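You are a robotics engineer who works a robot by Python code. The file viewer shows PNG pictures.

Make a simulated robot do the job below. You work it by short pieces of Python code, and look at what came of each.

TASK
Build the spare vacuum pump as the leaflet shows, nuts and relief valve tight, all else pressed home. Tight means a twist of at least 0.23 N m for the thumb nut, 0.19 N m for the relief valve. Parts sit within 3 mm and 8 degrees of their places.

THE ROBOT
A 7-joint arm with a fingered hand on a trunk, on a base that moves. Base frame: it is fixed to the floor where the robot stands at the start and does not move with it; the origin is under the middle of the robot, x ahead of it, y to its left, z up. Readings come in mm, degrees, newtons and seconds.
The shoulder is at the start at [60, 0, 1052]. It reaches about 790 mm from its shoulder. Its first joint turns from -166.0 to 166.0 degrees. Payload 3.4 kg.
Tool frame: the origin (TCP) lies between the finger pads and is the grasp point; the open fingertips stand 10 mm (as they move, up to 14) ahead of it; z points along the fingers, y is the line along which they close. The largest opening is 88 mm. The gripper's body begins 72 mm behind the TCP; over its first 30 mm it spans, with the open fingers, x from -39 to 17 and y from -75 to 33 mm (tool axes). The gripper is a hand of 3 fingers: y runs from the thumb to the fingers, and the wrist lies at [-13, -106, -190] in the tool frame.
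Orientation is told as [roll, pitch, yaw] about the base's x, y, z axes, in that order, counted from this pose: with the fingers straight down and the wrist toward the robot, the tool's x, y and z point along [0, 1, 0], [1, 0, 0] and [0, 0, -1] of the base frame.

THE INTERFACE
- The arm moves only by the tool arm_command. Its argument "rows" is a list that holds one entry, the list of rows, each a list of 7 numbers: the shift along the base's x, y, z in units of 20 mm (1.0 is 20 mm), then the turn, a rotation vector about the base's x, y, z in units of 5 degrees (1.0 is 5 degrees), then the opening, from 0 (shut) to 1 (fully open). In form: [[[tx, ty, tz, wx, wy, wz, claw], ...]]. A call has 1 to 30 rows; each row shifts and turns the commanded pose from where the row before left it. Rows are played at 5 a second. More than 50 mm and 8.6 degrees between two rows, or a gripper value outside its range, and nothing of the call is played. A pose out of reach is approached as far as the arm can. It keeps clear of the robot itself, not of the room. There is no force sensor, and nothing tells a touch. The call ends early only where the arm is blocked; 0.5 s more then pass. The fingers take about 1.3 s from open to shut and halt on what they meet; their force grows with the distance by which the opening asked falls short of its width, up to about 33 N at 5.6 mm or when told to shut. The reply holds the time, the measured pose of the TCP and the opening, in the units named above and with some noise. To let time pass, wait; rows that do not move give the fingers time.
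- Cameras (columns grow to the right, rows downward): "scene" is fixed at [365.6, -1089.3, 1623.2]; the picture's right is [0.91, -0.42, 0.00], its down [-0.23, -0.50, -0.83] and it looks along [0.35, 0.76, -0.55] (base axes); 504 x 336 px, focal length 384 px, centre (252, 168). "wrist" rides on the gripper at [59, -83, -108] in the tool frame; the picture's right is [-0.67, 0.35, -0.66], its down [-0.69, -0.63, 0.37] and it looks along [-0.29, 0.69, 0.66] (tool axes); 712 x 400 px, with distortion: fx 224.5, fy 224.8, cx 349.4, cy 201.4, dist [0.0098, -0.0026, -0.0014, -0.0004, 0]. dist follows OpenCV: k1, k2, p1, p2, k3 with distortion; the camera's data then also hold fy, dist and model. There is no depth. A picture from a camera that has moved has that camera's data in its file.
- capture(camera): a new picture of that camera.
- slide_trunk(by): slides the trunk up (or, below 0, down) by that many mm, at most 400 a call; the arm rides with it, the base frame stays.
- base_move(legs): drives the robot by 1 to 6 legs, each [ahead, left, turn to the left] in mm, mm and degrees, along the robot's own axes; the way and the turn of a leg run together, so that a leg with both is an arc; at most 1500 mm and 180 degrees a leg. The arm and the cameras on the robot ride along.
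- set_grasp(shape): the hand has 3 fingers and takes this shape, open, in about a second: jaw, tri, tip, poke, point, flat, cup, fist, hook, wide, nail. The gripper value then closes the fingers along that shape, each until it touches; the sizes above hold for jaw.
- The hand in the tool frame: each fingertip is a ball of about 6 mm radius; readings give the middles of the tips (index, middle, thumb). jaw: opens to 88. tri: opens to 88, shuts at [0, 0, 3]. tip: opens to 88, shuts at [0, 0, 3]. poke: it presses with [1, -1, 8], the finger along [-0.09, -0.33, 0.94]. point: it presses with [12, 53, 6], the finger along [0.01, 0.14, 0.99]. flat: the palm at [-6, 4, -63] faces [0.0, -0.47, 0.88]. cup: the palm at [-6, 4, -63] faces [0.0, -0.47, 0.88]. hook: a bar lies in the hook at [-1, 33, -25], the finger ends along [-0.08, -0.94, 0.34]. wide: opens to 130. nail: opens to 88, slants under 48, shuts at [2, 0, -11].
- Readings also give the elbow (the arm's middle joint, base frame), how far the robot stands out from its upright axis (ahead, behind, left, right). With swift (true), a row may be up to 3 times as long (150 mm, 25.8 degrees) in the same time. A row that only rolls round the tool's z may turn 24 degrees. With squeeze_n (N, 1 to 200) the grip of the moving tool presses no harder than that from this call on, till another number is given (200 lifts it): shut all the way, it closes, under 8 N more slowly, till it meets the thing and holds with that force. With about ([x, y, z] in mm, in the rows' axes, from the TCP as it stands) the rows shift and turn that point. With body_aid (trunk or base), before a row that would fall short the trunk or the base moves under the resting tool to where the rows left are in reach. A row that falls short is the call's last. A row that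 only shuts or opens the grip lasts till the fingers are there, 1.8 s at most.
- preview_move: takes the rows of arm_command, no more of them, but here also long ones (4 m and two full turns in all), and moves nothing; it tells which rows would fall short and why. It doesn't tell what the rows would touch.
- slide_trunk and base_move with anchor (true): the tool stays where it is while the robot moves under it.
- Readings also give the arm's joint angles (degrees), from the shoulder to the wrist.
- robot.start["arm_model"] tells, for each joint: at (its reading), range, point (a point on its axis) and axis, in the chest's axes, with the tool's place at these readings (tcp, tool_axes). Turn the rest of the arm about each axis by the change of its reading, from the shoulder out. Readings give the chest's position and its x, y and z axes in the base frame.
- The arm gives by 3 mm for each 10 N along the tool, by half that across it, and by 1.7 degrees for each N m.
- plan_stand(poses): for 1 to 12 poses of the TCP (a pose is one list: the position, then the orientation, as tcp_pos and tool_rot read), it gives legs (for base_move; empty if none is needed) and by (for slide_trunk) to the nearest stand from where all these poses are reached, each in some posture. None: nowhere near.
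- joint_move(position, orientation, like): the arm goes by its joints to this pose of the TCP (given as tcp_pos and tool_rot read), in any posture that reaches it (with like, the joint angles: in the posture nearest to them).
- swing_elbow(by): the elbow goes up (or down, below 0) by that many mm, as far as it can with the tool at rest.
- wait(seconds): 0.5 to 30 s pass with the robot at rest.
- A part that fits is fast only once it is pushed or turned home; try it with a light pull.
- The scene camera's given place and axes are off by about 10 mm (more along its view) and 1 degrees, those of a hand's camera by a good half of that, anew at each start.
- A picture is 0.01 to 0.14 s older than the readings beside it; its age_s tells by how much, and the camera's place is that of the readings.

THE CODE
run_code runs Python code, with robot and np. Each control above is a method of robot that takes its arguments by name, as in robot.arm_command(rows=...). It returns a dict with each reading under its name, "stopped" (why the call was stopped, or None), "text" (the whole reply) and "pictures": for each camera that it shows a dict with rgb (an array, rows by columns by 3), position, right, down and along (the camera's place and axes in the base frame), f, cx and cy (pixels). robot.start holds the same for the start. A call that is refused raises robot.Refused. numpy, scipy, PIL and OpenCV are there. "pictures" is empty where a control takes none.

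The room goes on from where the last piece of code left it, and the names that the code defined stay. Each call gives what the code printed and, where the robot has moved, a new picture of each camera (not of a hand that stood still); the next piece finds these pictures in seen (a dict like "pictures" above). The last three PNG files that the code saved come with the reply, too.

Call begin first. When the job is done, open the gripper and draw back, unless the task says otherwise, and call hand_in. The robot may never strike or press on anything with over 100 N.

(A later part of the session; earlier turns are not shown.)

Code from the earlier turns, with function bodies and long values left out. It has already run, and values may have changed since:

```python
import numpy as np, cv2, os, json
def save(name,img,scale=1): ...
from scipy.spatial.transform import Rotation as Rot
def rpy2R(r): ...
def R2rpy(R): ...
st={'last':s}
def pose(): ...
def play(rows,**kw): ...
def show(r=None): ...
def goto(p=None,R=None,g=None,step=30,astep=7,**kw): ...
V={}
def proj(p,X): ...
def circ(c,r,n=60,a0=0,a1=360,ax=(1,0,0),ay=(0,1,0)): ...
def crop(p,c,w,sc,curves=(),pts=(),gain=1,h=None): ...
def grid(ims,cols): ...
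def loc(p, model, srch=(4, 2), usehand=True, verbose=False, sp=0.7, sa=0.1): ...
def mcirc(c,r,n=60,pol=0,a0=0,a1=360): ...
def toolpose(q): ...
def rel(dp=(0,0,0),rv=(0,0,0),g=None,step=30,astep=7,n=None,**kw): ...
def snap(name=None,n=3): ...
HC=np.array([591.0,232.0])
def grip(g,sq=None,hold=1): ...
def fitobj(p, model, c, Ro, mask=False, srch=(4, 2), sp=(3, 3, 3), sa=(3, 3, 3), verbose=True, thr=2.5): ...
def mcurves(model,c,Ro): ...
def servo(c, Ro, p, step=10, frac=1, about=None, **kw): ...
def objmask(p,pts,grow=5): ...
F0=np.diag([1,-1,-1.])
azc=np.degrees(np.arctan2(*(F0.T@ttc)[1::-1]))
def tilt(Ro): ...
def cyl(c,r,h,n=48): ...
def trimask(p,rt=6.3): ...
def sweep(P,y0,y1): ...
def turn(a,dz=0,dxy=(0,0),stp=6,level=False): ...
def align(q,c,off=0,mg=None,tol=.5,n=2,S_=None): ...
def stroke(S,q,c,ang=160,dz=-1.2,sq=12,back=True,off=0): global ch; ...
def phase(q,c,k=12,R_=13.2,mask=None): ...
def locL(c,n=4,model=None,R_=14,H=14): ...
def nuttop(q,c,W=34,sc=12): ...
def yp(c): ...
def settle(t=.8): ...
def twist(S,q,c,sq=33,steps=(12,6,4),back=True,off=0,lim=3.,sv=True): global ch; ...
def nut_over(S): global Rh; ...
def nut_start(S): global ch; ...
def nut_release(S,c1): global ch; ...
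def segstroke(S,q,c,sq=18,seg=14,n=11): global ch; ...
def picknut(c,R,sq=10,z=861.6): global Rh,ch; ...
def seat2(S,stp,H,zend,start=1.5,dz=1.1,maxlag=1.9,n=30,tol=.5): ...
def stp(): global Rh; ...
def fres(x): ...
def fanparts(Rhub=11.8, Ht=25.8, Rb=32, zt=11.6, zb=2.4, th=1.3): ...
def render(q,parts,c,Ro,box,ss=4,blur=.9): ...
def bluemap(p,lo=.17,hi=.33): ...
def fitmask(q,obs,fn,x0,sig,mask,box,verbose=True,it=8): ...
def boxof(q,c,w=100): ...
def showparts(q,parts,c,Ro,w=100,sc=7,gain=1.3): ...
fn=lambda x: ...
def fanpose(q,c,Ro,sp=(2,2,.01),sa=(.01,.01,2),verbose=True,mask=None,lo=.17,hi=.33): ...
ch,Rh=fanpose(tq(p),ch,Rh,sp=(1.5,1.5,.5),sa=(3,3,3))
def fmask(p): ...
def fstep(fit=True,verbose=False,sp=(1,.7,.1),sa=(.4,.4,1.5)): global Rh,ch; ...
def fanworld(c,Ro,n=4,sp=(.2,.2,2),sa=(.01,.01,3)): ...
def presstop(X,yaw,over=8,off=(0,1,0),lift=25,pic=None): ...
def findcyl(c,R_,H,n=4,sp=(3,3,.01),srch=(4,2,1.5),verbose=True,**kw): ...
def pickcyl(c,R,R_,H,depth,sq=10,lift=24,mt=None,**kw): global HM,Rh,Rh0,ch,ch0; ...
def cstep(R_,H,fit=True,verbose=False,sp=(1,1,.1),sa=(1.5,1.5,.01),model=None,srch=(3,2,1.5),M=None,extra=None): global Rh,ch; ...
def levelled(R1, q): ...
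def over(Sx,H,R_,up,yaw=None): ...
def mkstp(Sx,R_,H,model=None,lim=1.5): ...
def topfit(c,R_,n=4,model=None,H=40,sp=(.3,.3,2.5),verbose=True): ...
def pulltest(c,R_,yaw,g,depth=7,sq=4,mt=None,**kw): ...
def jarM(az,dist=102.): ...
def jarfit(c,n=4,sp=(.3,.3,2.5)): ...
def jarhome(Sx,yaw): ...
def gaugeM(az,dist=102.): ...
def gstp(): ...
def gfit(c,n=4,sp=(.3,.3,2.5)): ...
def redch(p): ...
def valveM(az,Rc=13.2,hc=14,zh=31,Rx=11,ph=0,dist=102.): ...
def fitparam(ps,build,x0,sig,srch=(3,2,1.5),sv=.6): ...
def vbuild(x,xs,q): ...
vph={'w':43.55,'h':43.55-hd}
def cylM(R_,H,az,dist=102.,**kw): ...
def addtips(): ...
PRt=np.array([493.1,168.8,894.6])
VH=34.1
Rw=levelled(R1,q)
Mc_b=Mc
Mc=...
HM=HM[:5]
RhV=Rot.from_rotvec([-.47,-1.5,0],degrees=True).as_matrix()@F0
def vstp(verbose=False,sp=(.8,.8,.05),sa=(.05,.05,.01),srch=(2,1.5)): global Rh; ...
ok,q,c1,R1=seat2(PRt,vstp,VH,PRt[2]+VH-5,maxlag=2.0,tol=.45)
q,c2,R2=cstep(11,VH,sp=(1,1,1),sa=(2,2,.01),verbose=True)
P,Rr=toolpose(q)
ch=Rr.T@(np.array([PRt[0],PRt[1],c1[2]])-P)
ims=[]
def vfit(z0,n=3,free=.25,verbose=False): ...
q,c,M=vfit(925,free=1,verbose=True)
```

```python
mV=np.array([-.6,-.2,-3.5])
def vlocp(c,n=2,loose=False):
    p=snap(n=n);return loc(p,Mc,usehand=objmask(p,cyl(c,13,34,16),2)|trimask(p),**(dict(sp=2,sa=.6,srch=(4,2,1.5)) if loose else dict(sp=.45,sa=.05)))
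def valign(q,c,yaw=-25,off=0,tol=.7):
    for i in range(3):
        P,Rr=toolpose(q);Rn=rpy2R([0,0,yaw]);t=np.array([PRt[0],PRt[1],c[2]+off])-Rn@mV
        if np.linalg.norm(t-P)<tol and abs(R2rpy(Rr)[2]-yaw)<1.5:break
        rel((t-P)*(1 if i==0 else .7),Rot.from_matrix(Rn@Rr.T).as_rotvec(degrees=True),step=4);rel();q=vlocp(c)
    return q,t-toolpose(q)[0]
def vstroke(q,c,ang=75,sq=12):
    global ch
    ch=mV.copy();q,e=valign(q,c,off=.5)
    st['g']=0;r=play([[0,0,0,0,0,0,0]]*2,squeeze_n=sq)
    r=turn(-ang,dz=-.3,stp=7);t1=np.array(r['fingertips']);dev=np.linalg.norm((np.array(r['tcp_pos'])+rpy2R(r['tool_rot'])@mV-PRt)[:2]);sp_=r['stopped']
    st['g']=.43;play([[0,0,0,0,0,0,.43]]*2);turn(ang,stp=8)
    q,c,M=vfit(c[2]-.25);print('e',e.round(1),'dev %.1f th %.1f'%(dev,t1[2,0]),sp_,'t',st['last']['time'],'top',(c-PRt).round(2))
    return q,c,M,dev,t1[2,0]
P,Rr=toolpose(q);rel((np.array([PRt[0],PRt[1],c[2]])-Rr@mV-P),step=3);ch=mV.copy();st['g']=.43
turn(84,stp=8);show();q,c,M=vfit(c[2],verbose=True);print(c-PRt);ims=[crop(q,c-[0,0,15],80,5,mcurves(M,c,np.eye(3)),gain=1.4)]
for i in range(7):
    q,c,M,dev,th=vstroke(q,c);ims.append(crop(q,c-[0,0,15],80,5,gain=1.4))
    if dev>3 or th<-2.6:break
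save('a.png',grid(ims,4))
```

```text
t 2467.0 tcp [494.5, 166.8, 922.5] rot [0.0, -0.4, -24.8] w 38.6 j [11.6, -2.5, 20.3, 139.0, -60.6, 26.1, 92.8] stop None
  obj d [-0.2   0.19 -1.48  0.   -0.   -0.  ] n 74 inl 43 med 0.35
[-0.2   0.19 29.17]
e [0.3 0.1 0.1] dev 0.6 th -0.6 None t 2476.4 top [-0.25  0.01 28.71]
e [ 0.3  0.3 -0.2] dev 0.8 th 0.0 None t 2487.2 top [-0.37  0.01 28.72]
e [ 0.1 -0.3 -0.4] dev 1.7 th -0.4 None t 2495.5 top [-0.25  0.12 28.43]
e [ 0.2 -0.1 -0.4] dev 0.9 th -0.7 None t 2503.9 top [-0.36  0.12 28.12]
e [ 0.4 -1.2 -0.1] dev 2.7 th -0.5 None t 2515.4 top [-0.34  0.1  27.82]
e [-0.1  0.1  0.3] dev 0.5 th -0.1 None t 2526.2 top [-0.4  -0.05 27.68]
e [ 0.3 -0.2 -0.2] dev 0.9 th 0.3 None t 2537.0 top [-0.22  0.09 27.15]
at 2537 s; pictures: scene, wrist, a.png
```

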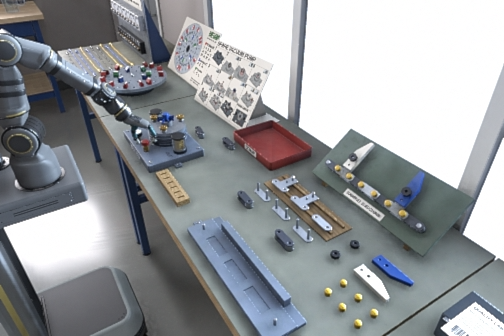

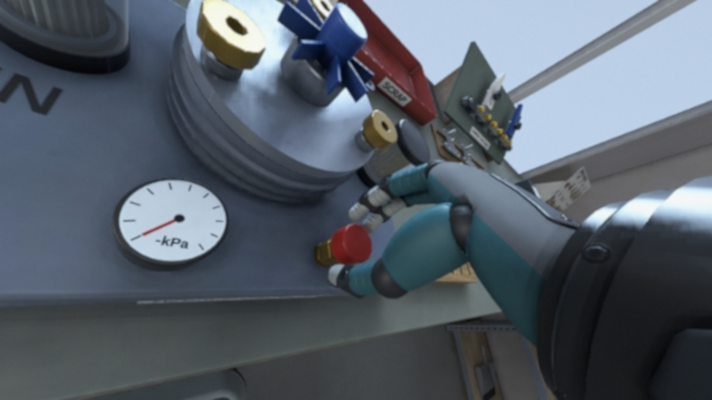

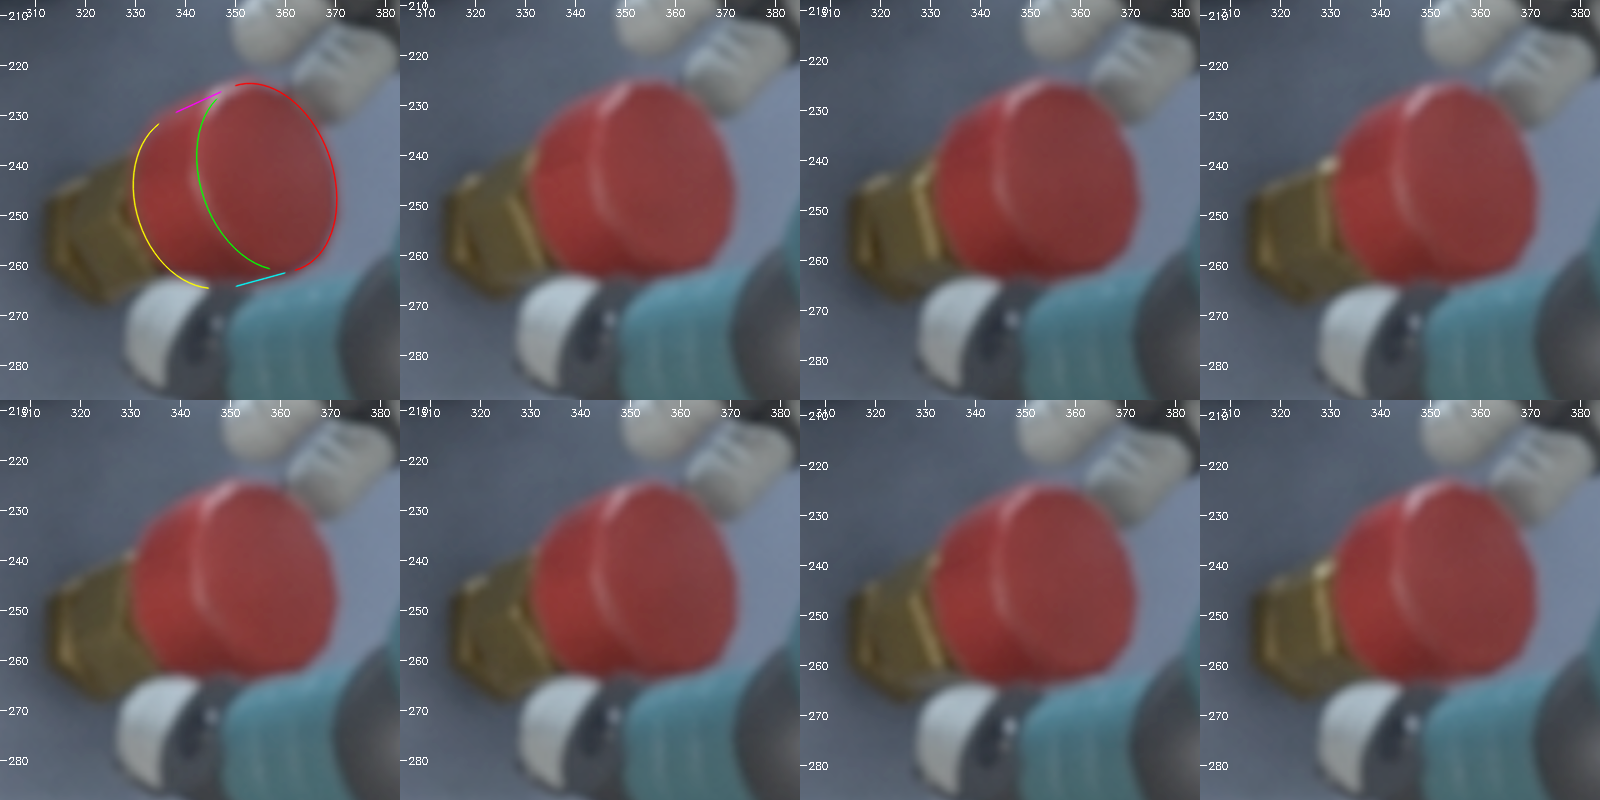

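```python
ims=[]
for i in range(8):
    q,c,M,dev,th=vstroke(q,c,sq=15);ims.append(crop(q,c-[0,0,15],80,5,gain=1.4))
    if dev>3 or th<-2.4:break
save('a.png',grid(ims,4))
```

```text
e [-0.6 -0.1  0. ] dev 0.3 th -0.9 None t 2547.4 top [-0.41 -0.02 27.07]
e [-0.5  0.3 -0.2] dev 1.5 th -0.6 None t 2556.7 top [-0.25  0.08 26.94]
e [ 0.2 -0.3  0.6] dev 2.3 th -1.1 None t 2566.7 top [-0.33  0.19 26.91]
e [ 0.2 -0.1 -0.2] dev 1.0 th -0.7 None t 2576.6 top [-0.43 -0.03 26.19]
e [-0.9  0.1  0.7] dev 0.4 th 0.1 None t 2588.0 top [-0.34  0.02 26.47]
e [-0.  -0.2 -0.3] dev 2.0 th -1.1 None t 2598.3 top [-0.43  0.03 25.86]
e [-0.   0.1  0.7] dev 1.5 th -5.0 None t 2607.9 top [-0.4  -0.02 25.83]
at 2608 s; pictures: scene, wrist, a.png
```

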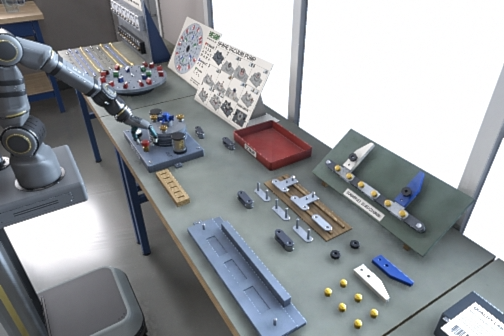

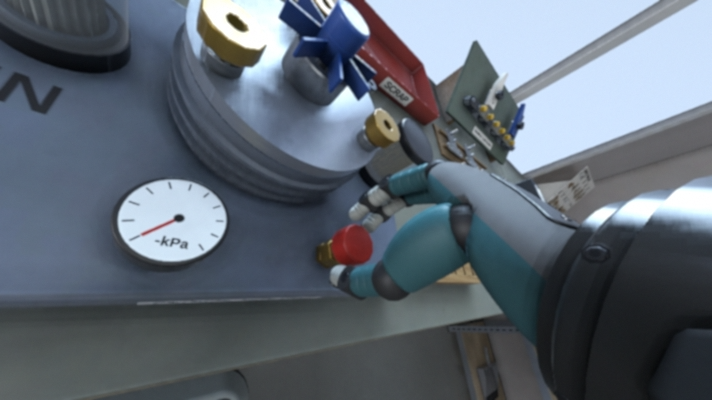

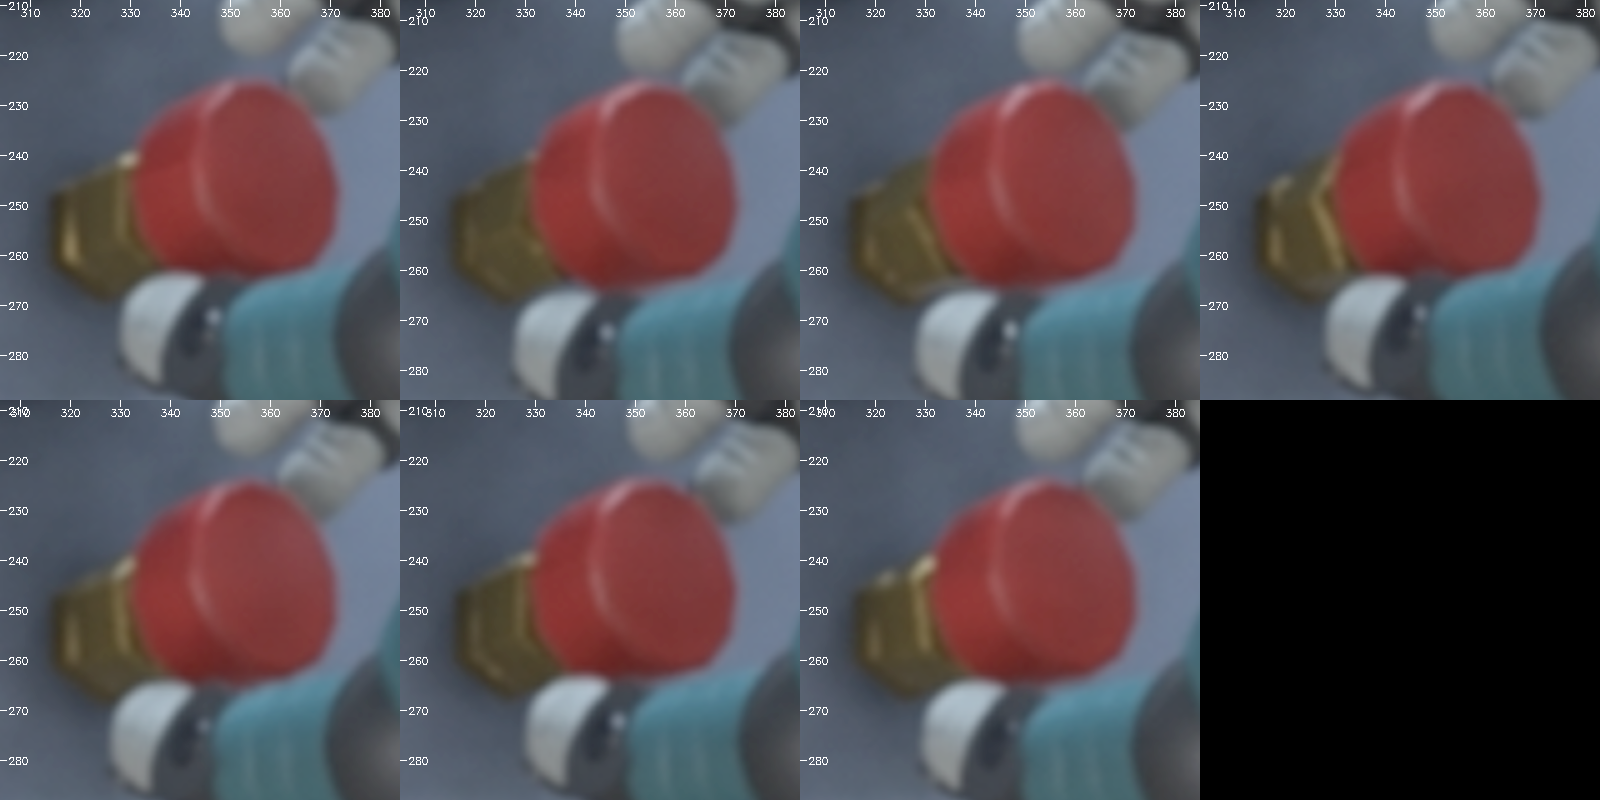

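```python
print(pose())
print(c, ch, st['g'])
```

```text
(array([494.9, 169.4, 918.1]), array([[ 0.42,  0.91, -0.  ],
       [ 0.91, -0.42,  0.  ],
       [ 0.  , -0.  , -1.  ]]))
[492.7  168.78 920.43] [-0.6 -0.2 -3.5] 0.43
at 2608 s; pictures: none, as the robot has not moved
```

```python
def ypV(c):
    q=vlocp(c,loose=True);P,Rr=toolpose(q);return np.r_[P,R2rpy(Rr)],q
VI=[]
def vtwist(q,c,sq=25,steps=(13,7,6),lim=3.,off=.5):
    global ch
    ch=mV.copy();q,e=valign(q,c,off=off)
    VI.append(crop(q,c-[0,0,15],80,5,gain=1.4))
    st['g']=0;r=play([[0,0,0,0,0,0,0]]*2,squeeze_n=sq);r=settle(.5);a0,_=ypV(c);tot=0;out=['w %.1f'%r['grip_width']]
    for a in steps:
        turn(-a,stp=3);r=settle(.5);tot+=a;a1,_=ypV(c);out.append('%d: lag %.2f dP %.1f th %.1f ix %.1f'%(tot,a1[5]-a0[5]+tot,np.linalg.norm((a1-a0)[:2]),r['fingertips'][2][0],r['fingertips'][0][0]))
        if np.linalg.norm((a1-a0)[:2])>lim:break
    st['g']=.43;play([[0,0,0,0,0,0,.43]]*2);settle();a2,_=ypV(c)
    print(' | '.join(out),' give %.2f -> %.2f Nm'%(a1[5]-a2[5],(a1[5]-a2[5])/1.7),(a1-a2)[:3].round(1))
    turn(tot,stp=8)
    q,c,M=vfit(c[2]);print('   top',(c-PRt).round(2))
    return q,c
q,c=vtwist(q,c)
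VI.append(crop(q,c-[0,0,15],80,5,gain=1.4))
save('a.png',np.hstack(VI[-2:]),1)
```

```text
w 18.0 | 13: lag 0.20 dP 1.4 th -4.3 ix 8.2 | 20: lag 0.56 dP 1.3 th -3.3 ix 8.2 | 26: lag 0.62 dP 0.7 th -1.7 ix 8.4  give 0.88 -> 0.52 Nm [0.4 0.4 0.3]
   top [-0.3   0.19 25.76]
at 2619 s; pictures: scene, wrist, a.png
```

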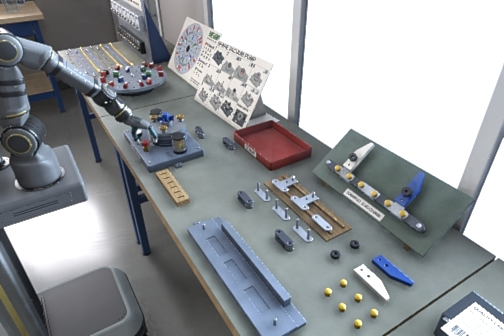

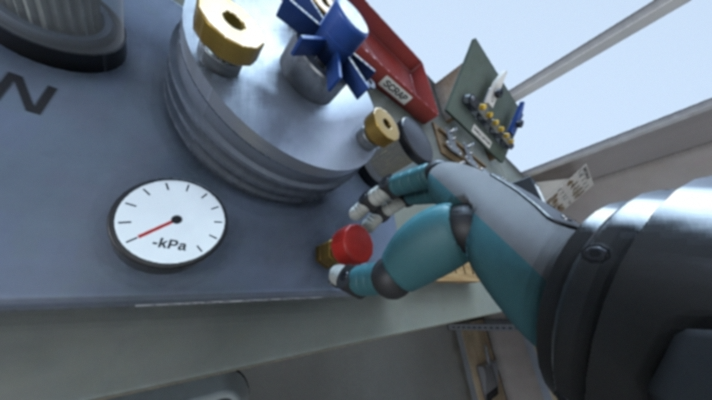

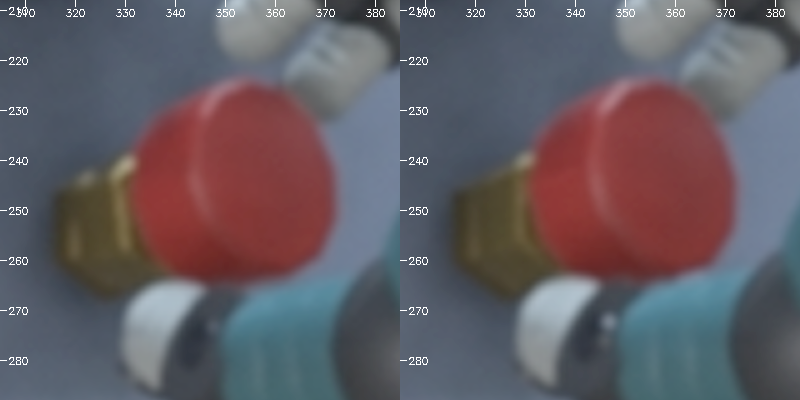

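```python
for i in range(2):
    q,c=vtwist(q,c,sq=28,steps=(10,5,5))
VI.append(crop(q,c-[0,0,15],80,5,gain=1.4))
save('a.png',np.hstack(VI[-3:]),1)
```

```text
w 18.7 | 10: lag 0.06 dP 0.3 th -2.4 ix 9.0 | 15: lag -0.04 dP 1.1 th -2.8 ix 9.9 | 20: lag 0.49 dP 0.6 th -3.9 ix 5.8  give 0.52 -> 0.31 Nm [0.6 0.2 0.1]
   top [-0.31  0.13 25.88]
w 17.0 | 10: lag 0.07 dP 1.2 th -2.6 ix 8.1 | 15: lag 0.29 dP 1.5 th -4.5 ix 8.5 | 20: lag 0.19 dP 1.5 th -3.1 ix 3.4  give 0.15 -> 0.09 Nm [ 0.4 -0.3  0.1]
   top [-0.24  0.15 25.63]
at 2641 s; pictures: scene, wrist, a.png
```

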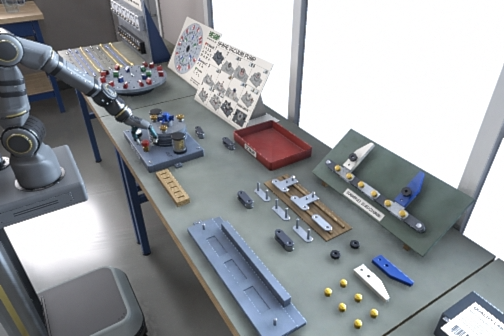

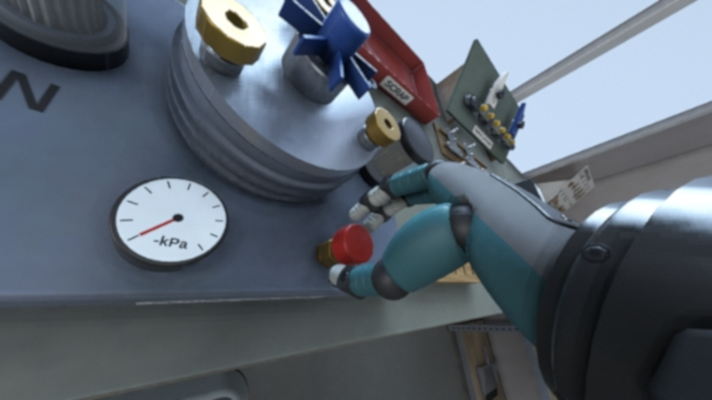

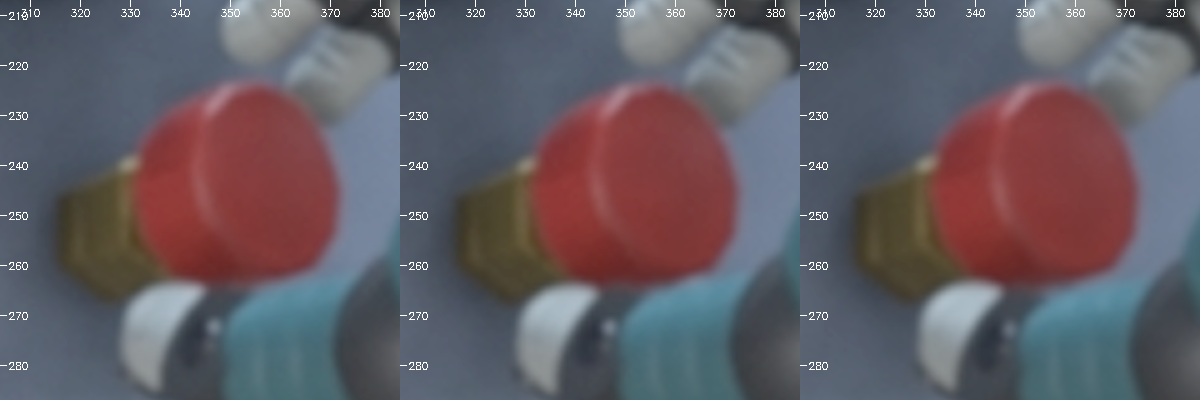

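```python
def ypV2(c,k=2):
    A=[];J=[]
    for i in range(k):
        q=vlocp(c,n=3,loose=True);P,Rr=toolpose(q);A.append(np.r_[P,R2rpy(Rr)])
    return np.mean(A,0),np.std(A,0),q
print(st['last'].keys())
VQ=[(q,c.copy())]
def vtwist2(q,c,sq=33,steps=(6,4,4,4),lim=3.,off=.5,yaw=-25):
    global ch
    ch=mV.copy();q,e=valign(q,c,off=off,yaw=yaw)
    settle(.5);b,sb,_=ypV2(c)
    st['g']=0;r=play([[0,0,0,0,0,0,0]]*2,squeeze_n=sq);r=settle(.5);a0,s0,_=ypV2(c);tot=0
    print('closed w %.1f dyaw %.2f (sd %.2f)'%(r['grip_width'],a0[5]-b[5],s0[5]),(a0-b)[:3].round(1),np.array(r['fingertips']).round(1).tolist())
    for a in steps:
        turn(-a,stp=3);r=settle(.5);tot+=a;a1,s1,qq=ypV2(c)
        print(' %d: lag %.2f (sd %.2f) rd %.2f'%(tot,a1[5]-b[5]+tot,s1[5],r['tool_rot'][2]-yaw+tot),(a1-b)[:3].round(1),np.array(r['fingertips']).round(1).tolist())
        if np.linalg.norm((a1-a0)[:2])>lim:break
    st['g']=.43;play([[0,0,0,0,0,0,.43]]*2);r=settle();a2,s2,_=ypV2(c)
    print(' open lag %.2f rd %.2f give %.2f -> %.2f Nm'%(a2[5]-b[5]+tot,r['tool_rot'][2]-yaw+tot,a1[5]-a2[5],(a1[5]-a2[5])/1.7),(a1-a2)[:3].round(1))
    turn(tot,stp=8)
    q,c,M=vfit(c[2],n=5);print('   top',(c-PRt).round(2));VQ.append((q,c.copy()))
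    return q,c,qq
q,c,qq=vtwist2(q,c)
save('a.png',np.hstack([crop(a,b-[0,0,15],80,5,gain=1.6) for a,b in VQ[-2:]]+[crop(qq,c-[0,0,15],80,5,gain=1.6)]),1)
```

```text
dict_keys(['stopped', 'text', 'time', 'tcp_pos', 'tool_rot', 'grip_width', 'shape', 'fingertips', 'joint angles', 'elbow', "joints allow a turn about the tool's z of", 'trunk travel left (down, up)', 'robot x, y, heading', 'stands out', 'chest position', 'chest axes', 'pictures'])
closed w 15.9 dyaw -0.07 (sd 0.00) [-0.6  1.2 -0. ] [[11.4, 12.0, 2.5], [-13.4, 10.4, 1.9], [-0.5, -17.3, 1.9]]
 6: lag 0.17 (sd 0.00) rd 0.30 [0.5 2.  0.1] [[7.3, 13.3, 3.3], [-13.4, 12.0, 2.2], [-3.4, -17.1, 1.8]]
 10: lag -0.66 (sd 0.01) rd -0.60 [-0.6 -1.1  0.3] [[8.7, 13.3, 3.0], [-6.7, 14.0, 2.7], [-1.6, -18.9, 1.9]]
 14: lag 0.27 (sd 0.00) rd 0.40 [ 0.2  0.7 -0.1] [[8.7, 13.3, 3.0], [-13.1, 10.5, 0.5], [-4.0, -17.1, 2.8]]
 18: lag 0.09 (sd 0.00) rd 0.20 [ 0.  -0.5  0.1] [[7.5, 13.0, 3.7], [-8.3, 13.0, 2.9], [-2.8, -17.7, 1.7]]
 open lag -0.20 rd 0.10 give 0.29 -> 0.17 Nm [-0.5 -0.2  0.1]
   top [-0.28  0.1  25.68]
at 2656 s; pictures: scene, wrist, a.png
```

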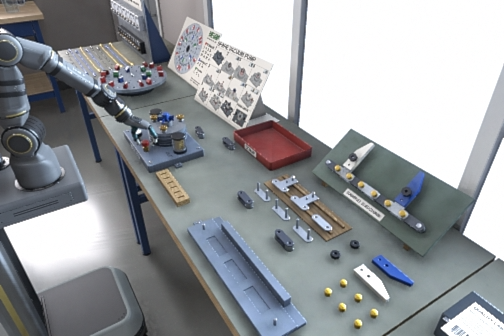

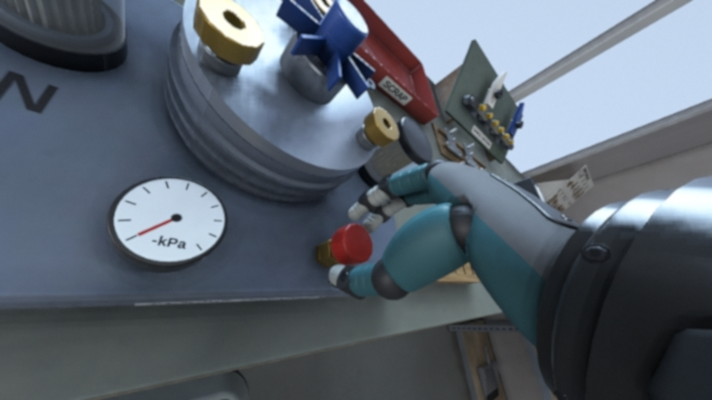

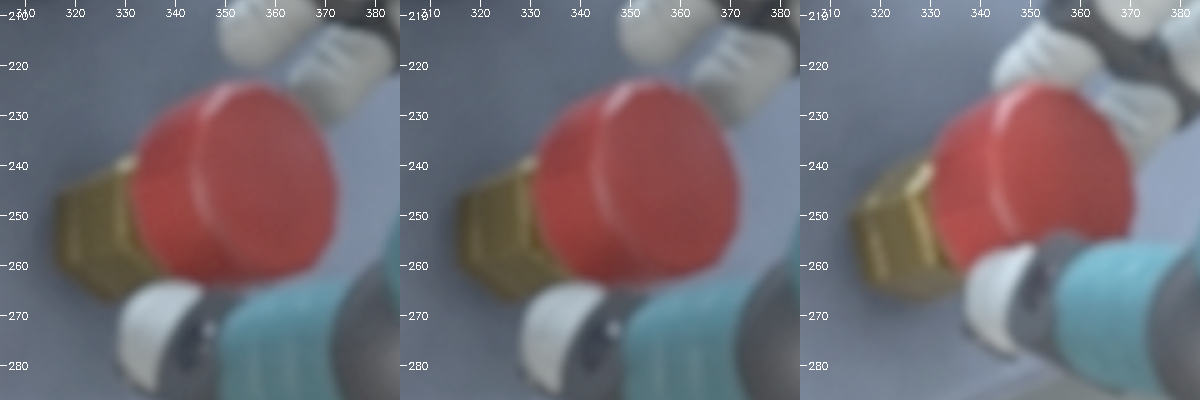

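```python
def ypS(c,k=2):
    A=[];T=[]
    for i in range(k):
        r=settle(.5);q=vlocp(c,n=2,loose=True);P,Rr=toolpose(q);A.append(np.r_[P,R2rpy(Rr)]);T.append(np.array(r['fingertips'])[:,0])
    return np.array(A),np.array(T),q
def vtwist3(q,c,sq=20,steps=(6,4,4,4,4),lim=3.,off=.5,yaw=-25,k=2):
    global ch
    ch=mV.copy();q,e=valign(q,c,off=off,yaw=yaw)
    B,_,_=ypS(c,1);b=B[0]
    st['g']=0;r=play([[0,0,0,0,0,0,0]]*2,squeeze_n=sq);A,T,_=ypS(c,k);a0=A[-1];tot=0
    print('closed w %.1f'%st['last']['grip_width'],(A[:,5]-b[5]).round(2),(a0-b)[:3].round(1),T.round(1).tolist())
    for a in steps:
        turn(-a,stp=2);tot+=a;A,T,qq=ypS(c,k);a1=A[-1]
        print(' %d: lag'%tot,(A[:,5]-b[5]+tot).round(2),(a1-b)[:3].round(1),T.round(1).tolist(),'w',st['last']['grip_width'])
        if np.linalg.norm((a1-a0)[:2])>lim:break
    st['g']=.43;play([[0,0,0,0,0,0,.43]]*2);A2,_,_=ypS(c,1);a2=A2[0]
    print(' open lag %.2f give %.2f -> %.2f Nm'%(a2[5]-b[5]+tot,a1[5]-a2[5],(a1[5]-a2[5])/1.7),(a1-a2)[:3].round(1))
    turn(tot,stp=8)
    q,c,M=vfit(c[2],n=5);print('   top',(c-PRt).round(2));VQ.append((q,c.copy()))
    return q,c,qq
q,c,qq=vtwist3(q,c,sq=20)
save('a.png',np.hstack([crop(a,b-[0,0,15],80,5,gain=1.6) for a,b in VQ[-2:]]+[crop(qq,c-[0,0,15],80,5,gain=1.6)]),1)
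```

```text
closed w 20.3 [0.01 0.02] [ 0.   0.2 -0. ] [[6.8, -8.1, 1.3], [6.8, -8.1, 0.1]]
 6: lag [0.24 0.24] [ 0.5  0.8 -0.1] [[6.9, -8.1, -1.8], [6.9, -8.1, -1.8]] w 19.8
 10: lag [0.66 0.66] [ 0.8  0.8 -0.2] [[6.9, -8.1, -1.8], [6.9, -8.1, -1.8]] w 18.8
 14: lag [0.46 0.48] [ 0.8  0.9 -0.1] [[6.9, -8.1, -2.8], [6.9, -8.1, -2.8]] w 18.8
 18: lag [0.88 0.96] [ 0.8  0.8 -0.5] [[8.2, -8.1, -2.8], [8.2, -8.1, -1.8]] w 18.6
 22: lag [0.79 0.79] [ 1.1  0.9 -0.2] [[8.2, -8.1, -1.8], [8.2, -8.1, -1.8]] w 18.4
 open lag 0.06 give 0.73 -> 0.43 Nm [-0.   0.8 -0.7]
   top [-0.23  0.14 25.67]
at 2672 s; pictures: scene, wrist, a.png
```

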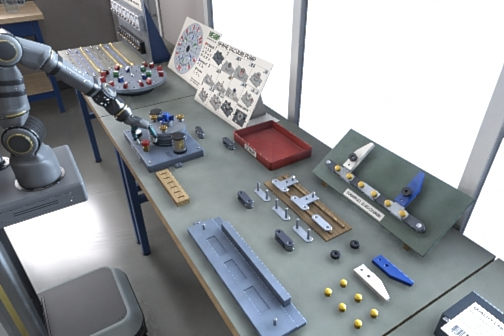

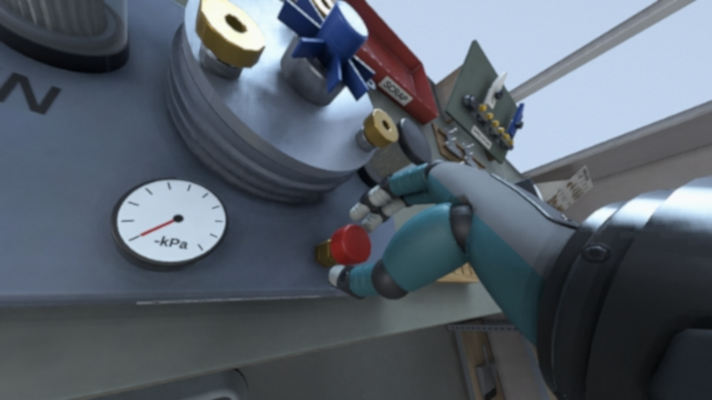

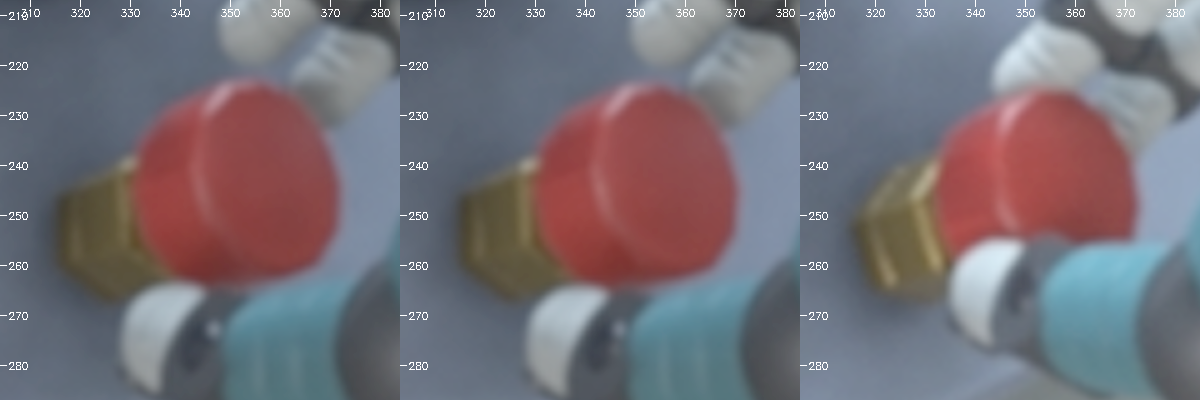

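```python
q,c,qq=vtwist3(q,c,sq=22,steps=(10,6,6,6),k=1)
q,c,qq=vtwist3(q,c,sq=21,steps=(10,6,6,6),k=1)
def unwrap(p,c,r,z0,z1,sc=8):
    v=p['position']-c;a0=np.degrees(np.arctan2(v[1],v[0]))
    A=np.radians(np.arange(90,270,.5));Z=np.arange(z0,z1,-1/sc)
    X=np.stack([c[0]+r*np.cos(A)[None]+0*Z[:,None],c[1]+r*np.sin(A)[None]+0*Z[:,None],c[2]+Z[:,None]+0*A[None]],-1)
    uv=proj(p,X.reshape(-1,3)).reshape(X.shape[0],X.shape[1],2).astype(np.float32)
    im=cv2.remap(np.ascontiguousarray(p['rgb']),uv[...,0],uv[...,1],cv2.INTER_CUBIC)
    return (255*(im/255.)**(1/1.8)).astype(np.uint8),a0
ims=[crop(a,b-[0,0,18],50,6,gain=1.8) for a,b in VQ]
save('a.png',np.hstack(ims),1)
```

```text
closed w 20.4 [-0.02] [ 0.1 -0.  -0.1] [[7.2, -6.4, 0.0]]
 10: lag [-0.15] [ 0.4  0.4 -0.5] [[8.5, -7.4, -2.5]] w 18.6
 16: lag [-0.04] [ 0.3  0.6 -0.7] [[8.5, -9.3, -3.2]] w 18.8
 22: lag [0.48] [ 0.6  0.8 -0.9] [[8.5, -9.3, -4.1]] w 17.9
 28: lag [0.44] [ 0.9  0.8 -0.8] [[8.5, -8.0, -3.8]] w 17.8
 open lag -0.49 give 0.93 -> 0.55 Nm [-0.1  1.   0.7]
   top [-0.44  0.04 25.82]
closed w 18.6 [-0.03] [ 0.1  0.4 -0. ] [[7.3, -7.3, 0.2]]
 10: lag [0.01] [ 0.6  1.  -0.5] [[8.0, -8.0, -2.4]] w 17.9
 16: lag [0.18] [ 0.9  1.2 -0.6] [[8.0, -8.0, -3.2]] w 17.7
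 22: lag [0.71] [ 1.5  1.1 -1. ] [[8.0, -8.0, -3.9]] w 17.4
 28: lag [0.69] [ 5.3  0.6 -1.7] [[6.0, -7.8, 13.9]] w 16.5
 open lag -0.28 give 0.97 -> 0.57 Nm [ 4.3  0.1 -1.5]
   top [-0.23  0.16 25.81]
at 2699 s; pictures: scene, wrist, a.png
```

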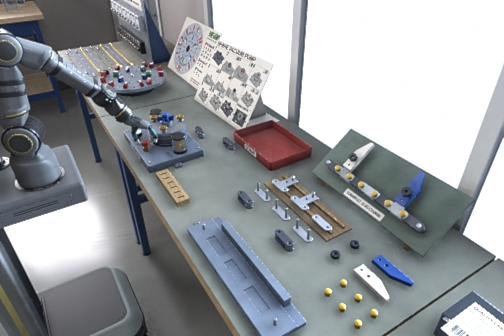

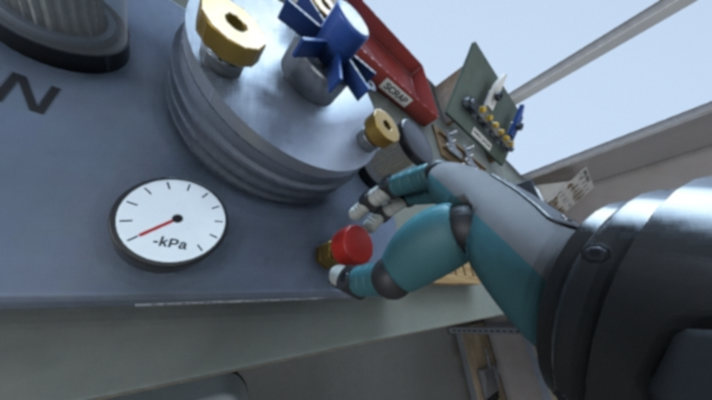

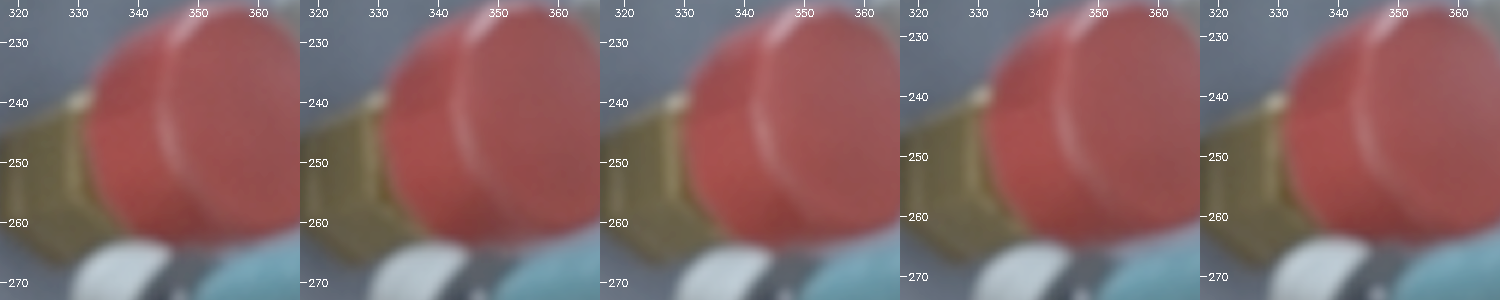

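```python
q,e=valign(q,c,off=.5);print(e)
rel((0,0,30),step=6);r=rel((0,0,90),step=12);show()
p=snap(n=3);save('a.png',p['rgb'],2)
```

```text
[-0.13 -0.03  0.44]
t 2705.6 tcp [495.1, 168.9, 1037.9] rot [-0.3, 0.1, -24.7] w 38.7 j [14.5, -16.9, 20.2, 127.5, -25.2, 41.4, 53.3] stop None
at 2706 s; pictures: scene, wrist, a.png
```

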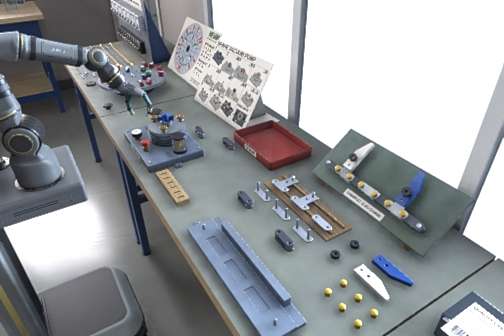

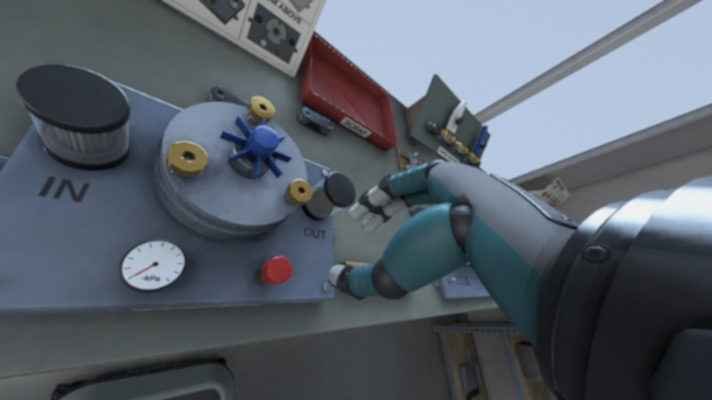

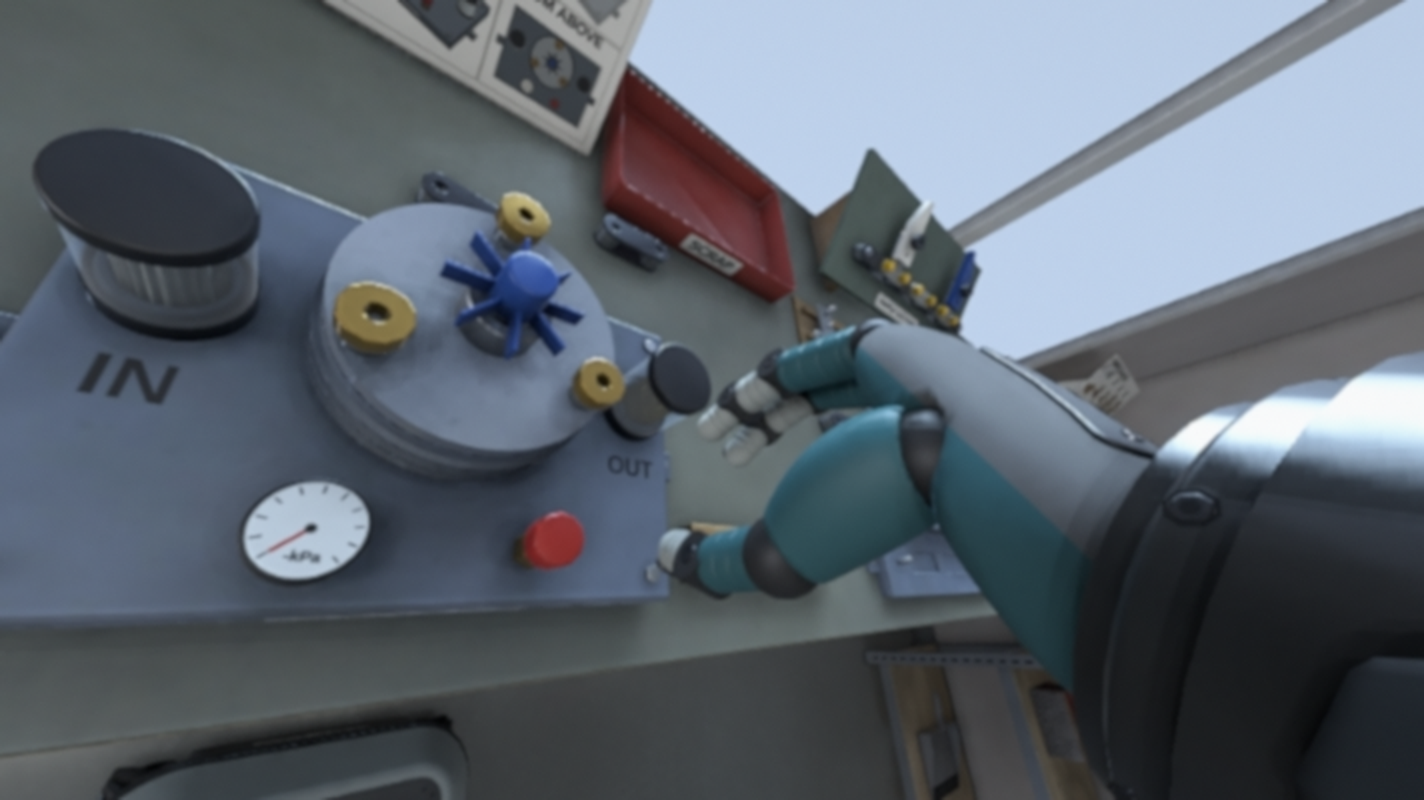

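```python
print(list(V.keys()))
import glob
print(glob.glob('*.png'))
s0=robot.start['pictures']['scene']['rgb'];s1=np.mean([robot.capture(camera='scene')['pictures']['scene']['rgb'].astype(float) for i in range(4)],0).astype(np.uint8)
save('a.png',s0,3);save('b.png',s1,3)
```

```text
['s1', 's2', 's3', 'c1', 'c2', 'c3', 'c4', 'c5', 'c6', 'c7', 'c8', 'w0', 'w1', 'w2', 'w3', 'w4', 'h1', 'h2', 'd1', 'd2', 'd3', 'd4', 'd5', 'd6', 'd7', 'd8', 'r1', 'r2', 'r3', 'r4', 'r5', 'r6', 'r7', 'r8', 'r9', 'r10', 'r11', 'r12', 'v1', 'v2', 'v3', 'v4', 'g1', 'g2', 'g3', 'g5', 'h3', 'h4', 'k1', 'k2', 'k3', 'e1', 'e2', 'wa1', 'wa2', 'wa3', 'wa4', 'wa5', 'wa6', 'f1', 'f2', 'f3', 'f4', 'x1', 'x2', 'x3', 'n3x', 'n3y', 'n3z', 'n3s', 'n3side', 'w3a', 'w3b', 'w3c', 'w3d', 'fan1', 'fan2', 'fan3', 'lf1', 'lf2', 'fan4']
['a.png', 'c.png', 'b.png']
at 2706 s; pictures: a.png, b.png
```

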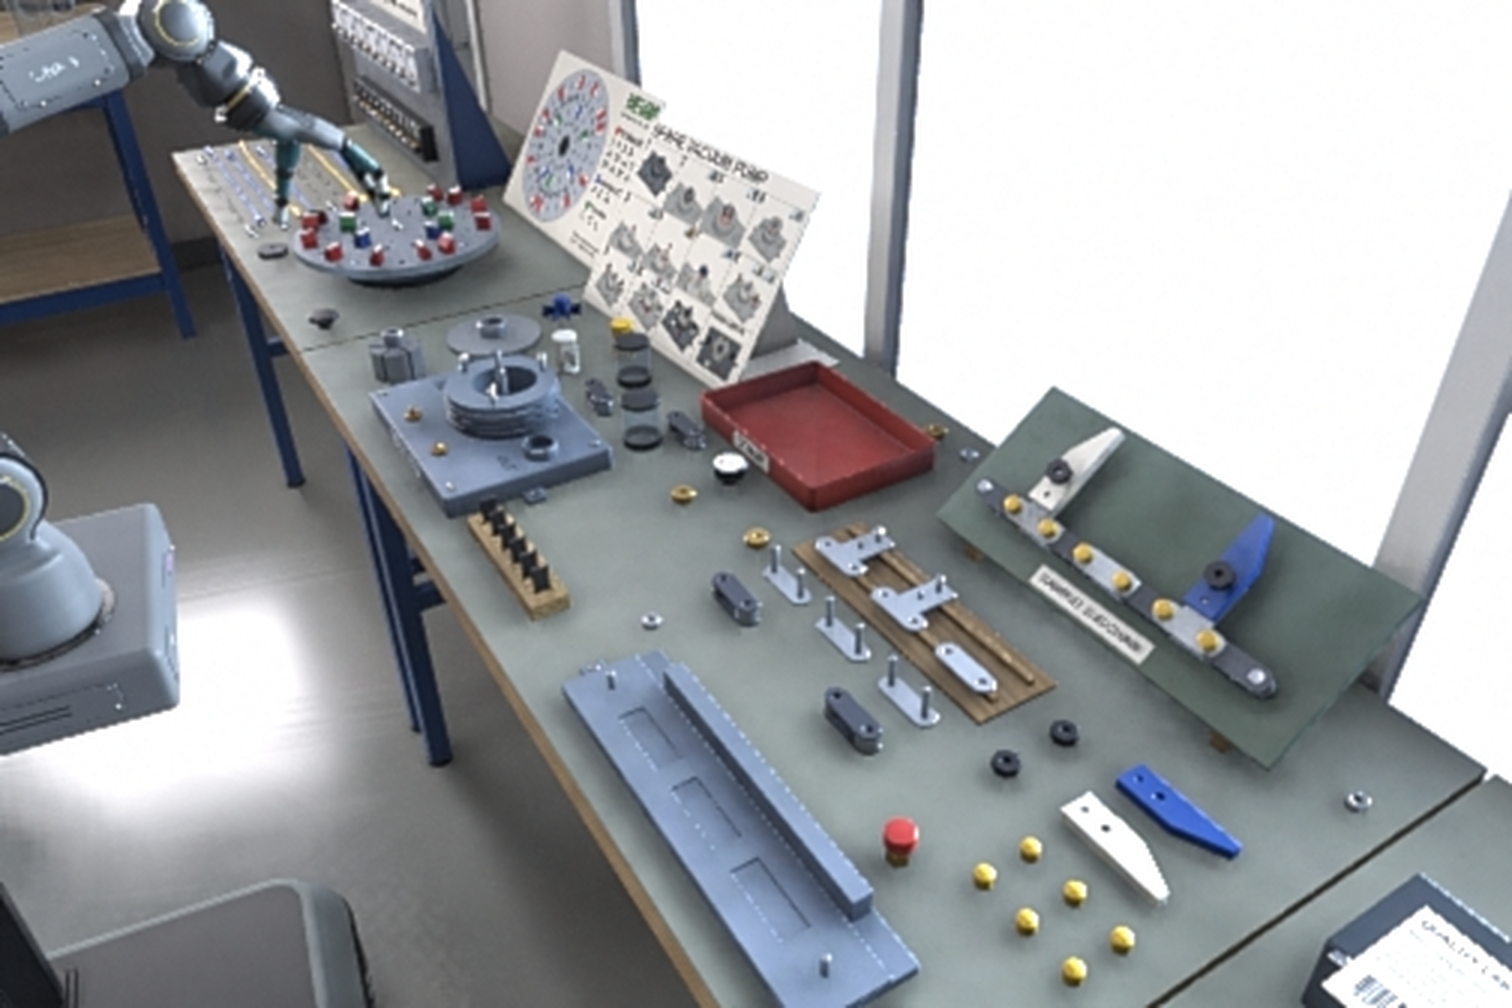

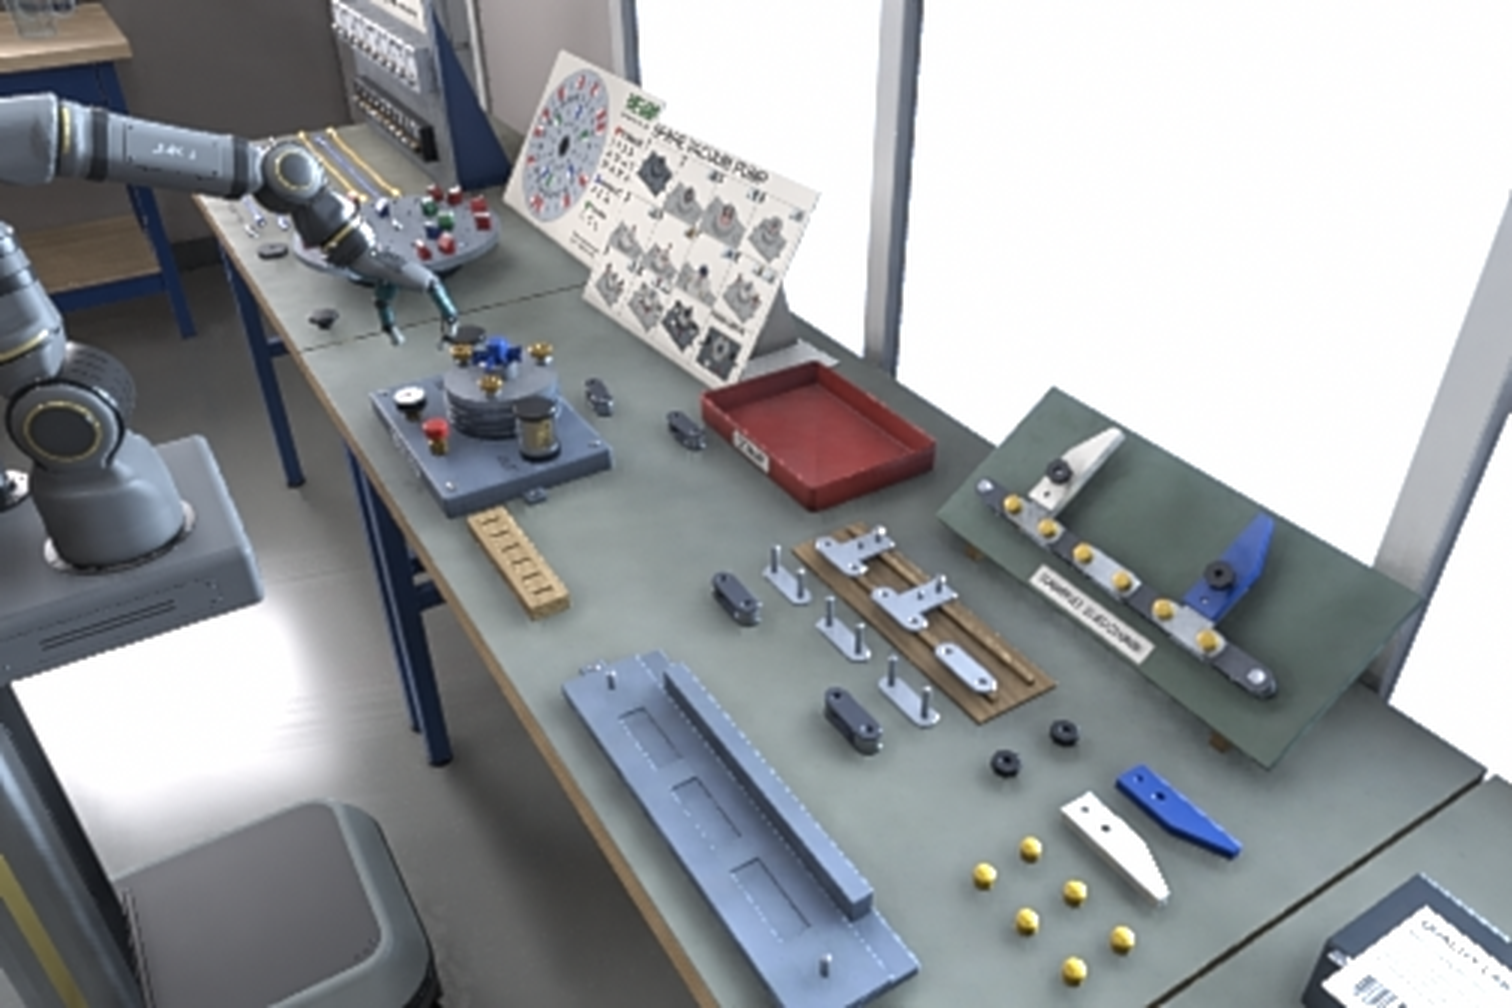

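```python
save('a.png',V['lf1']['rgb'],2.2);save('b.png',V['lf2']['rgb'],2.2)
ks=['c1','c2','c3','c4','c5','c6','c7','c8']
im=np.vstack([np.hstack([V[k]['rgb'] for k in ks[i:i+2]]) for i in range(0,8,2)]);save('c.png',im,1)
```

```text
at 2706 s; pictures: a.png, b.png, c.png
```

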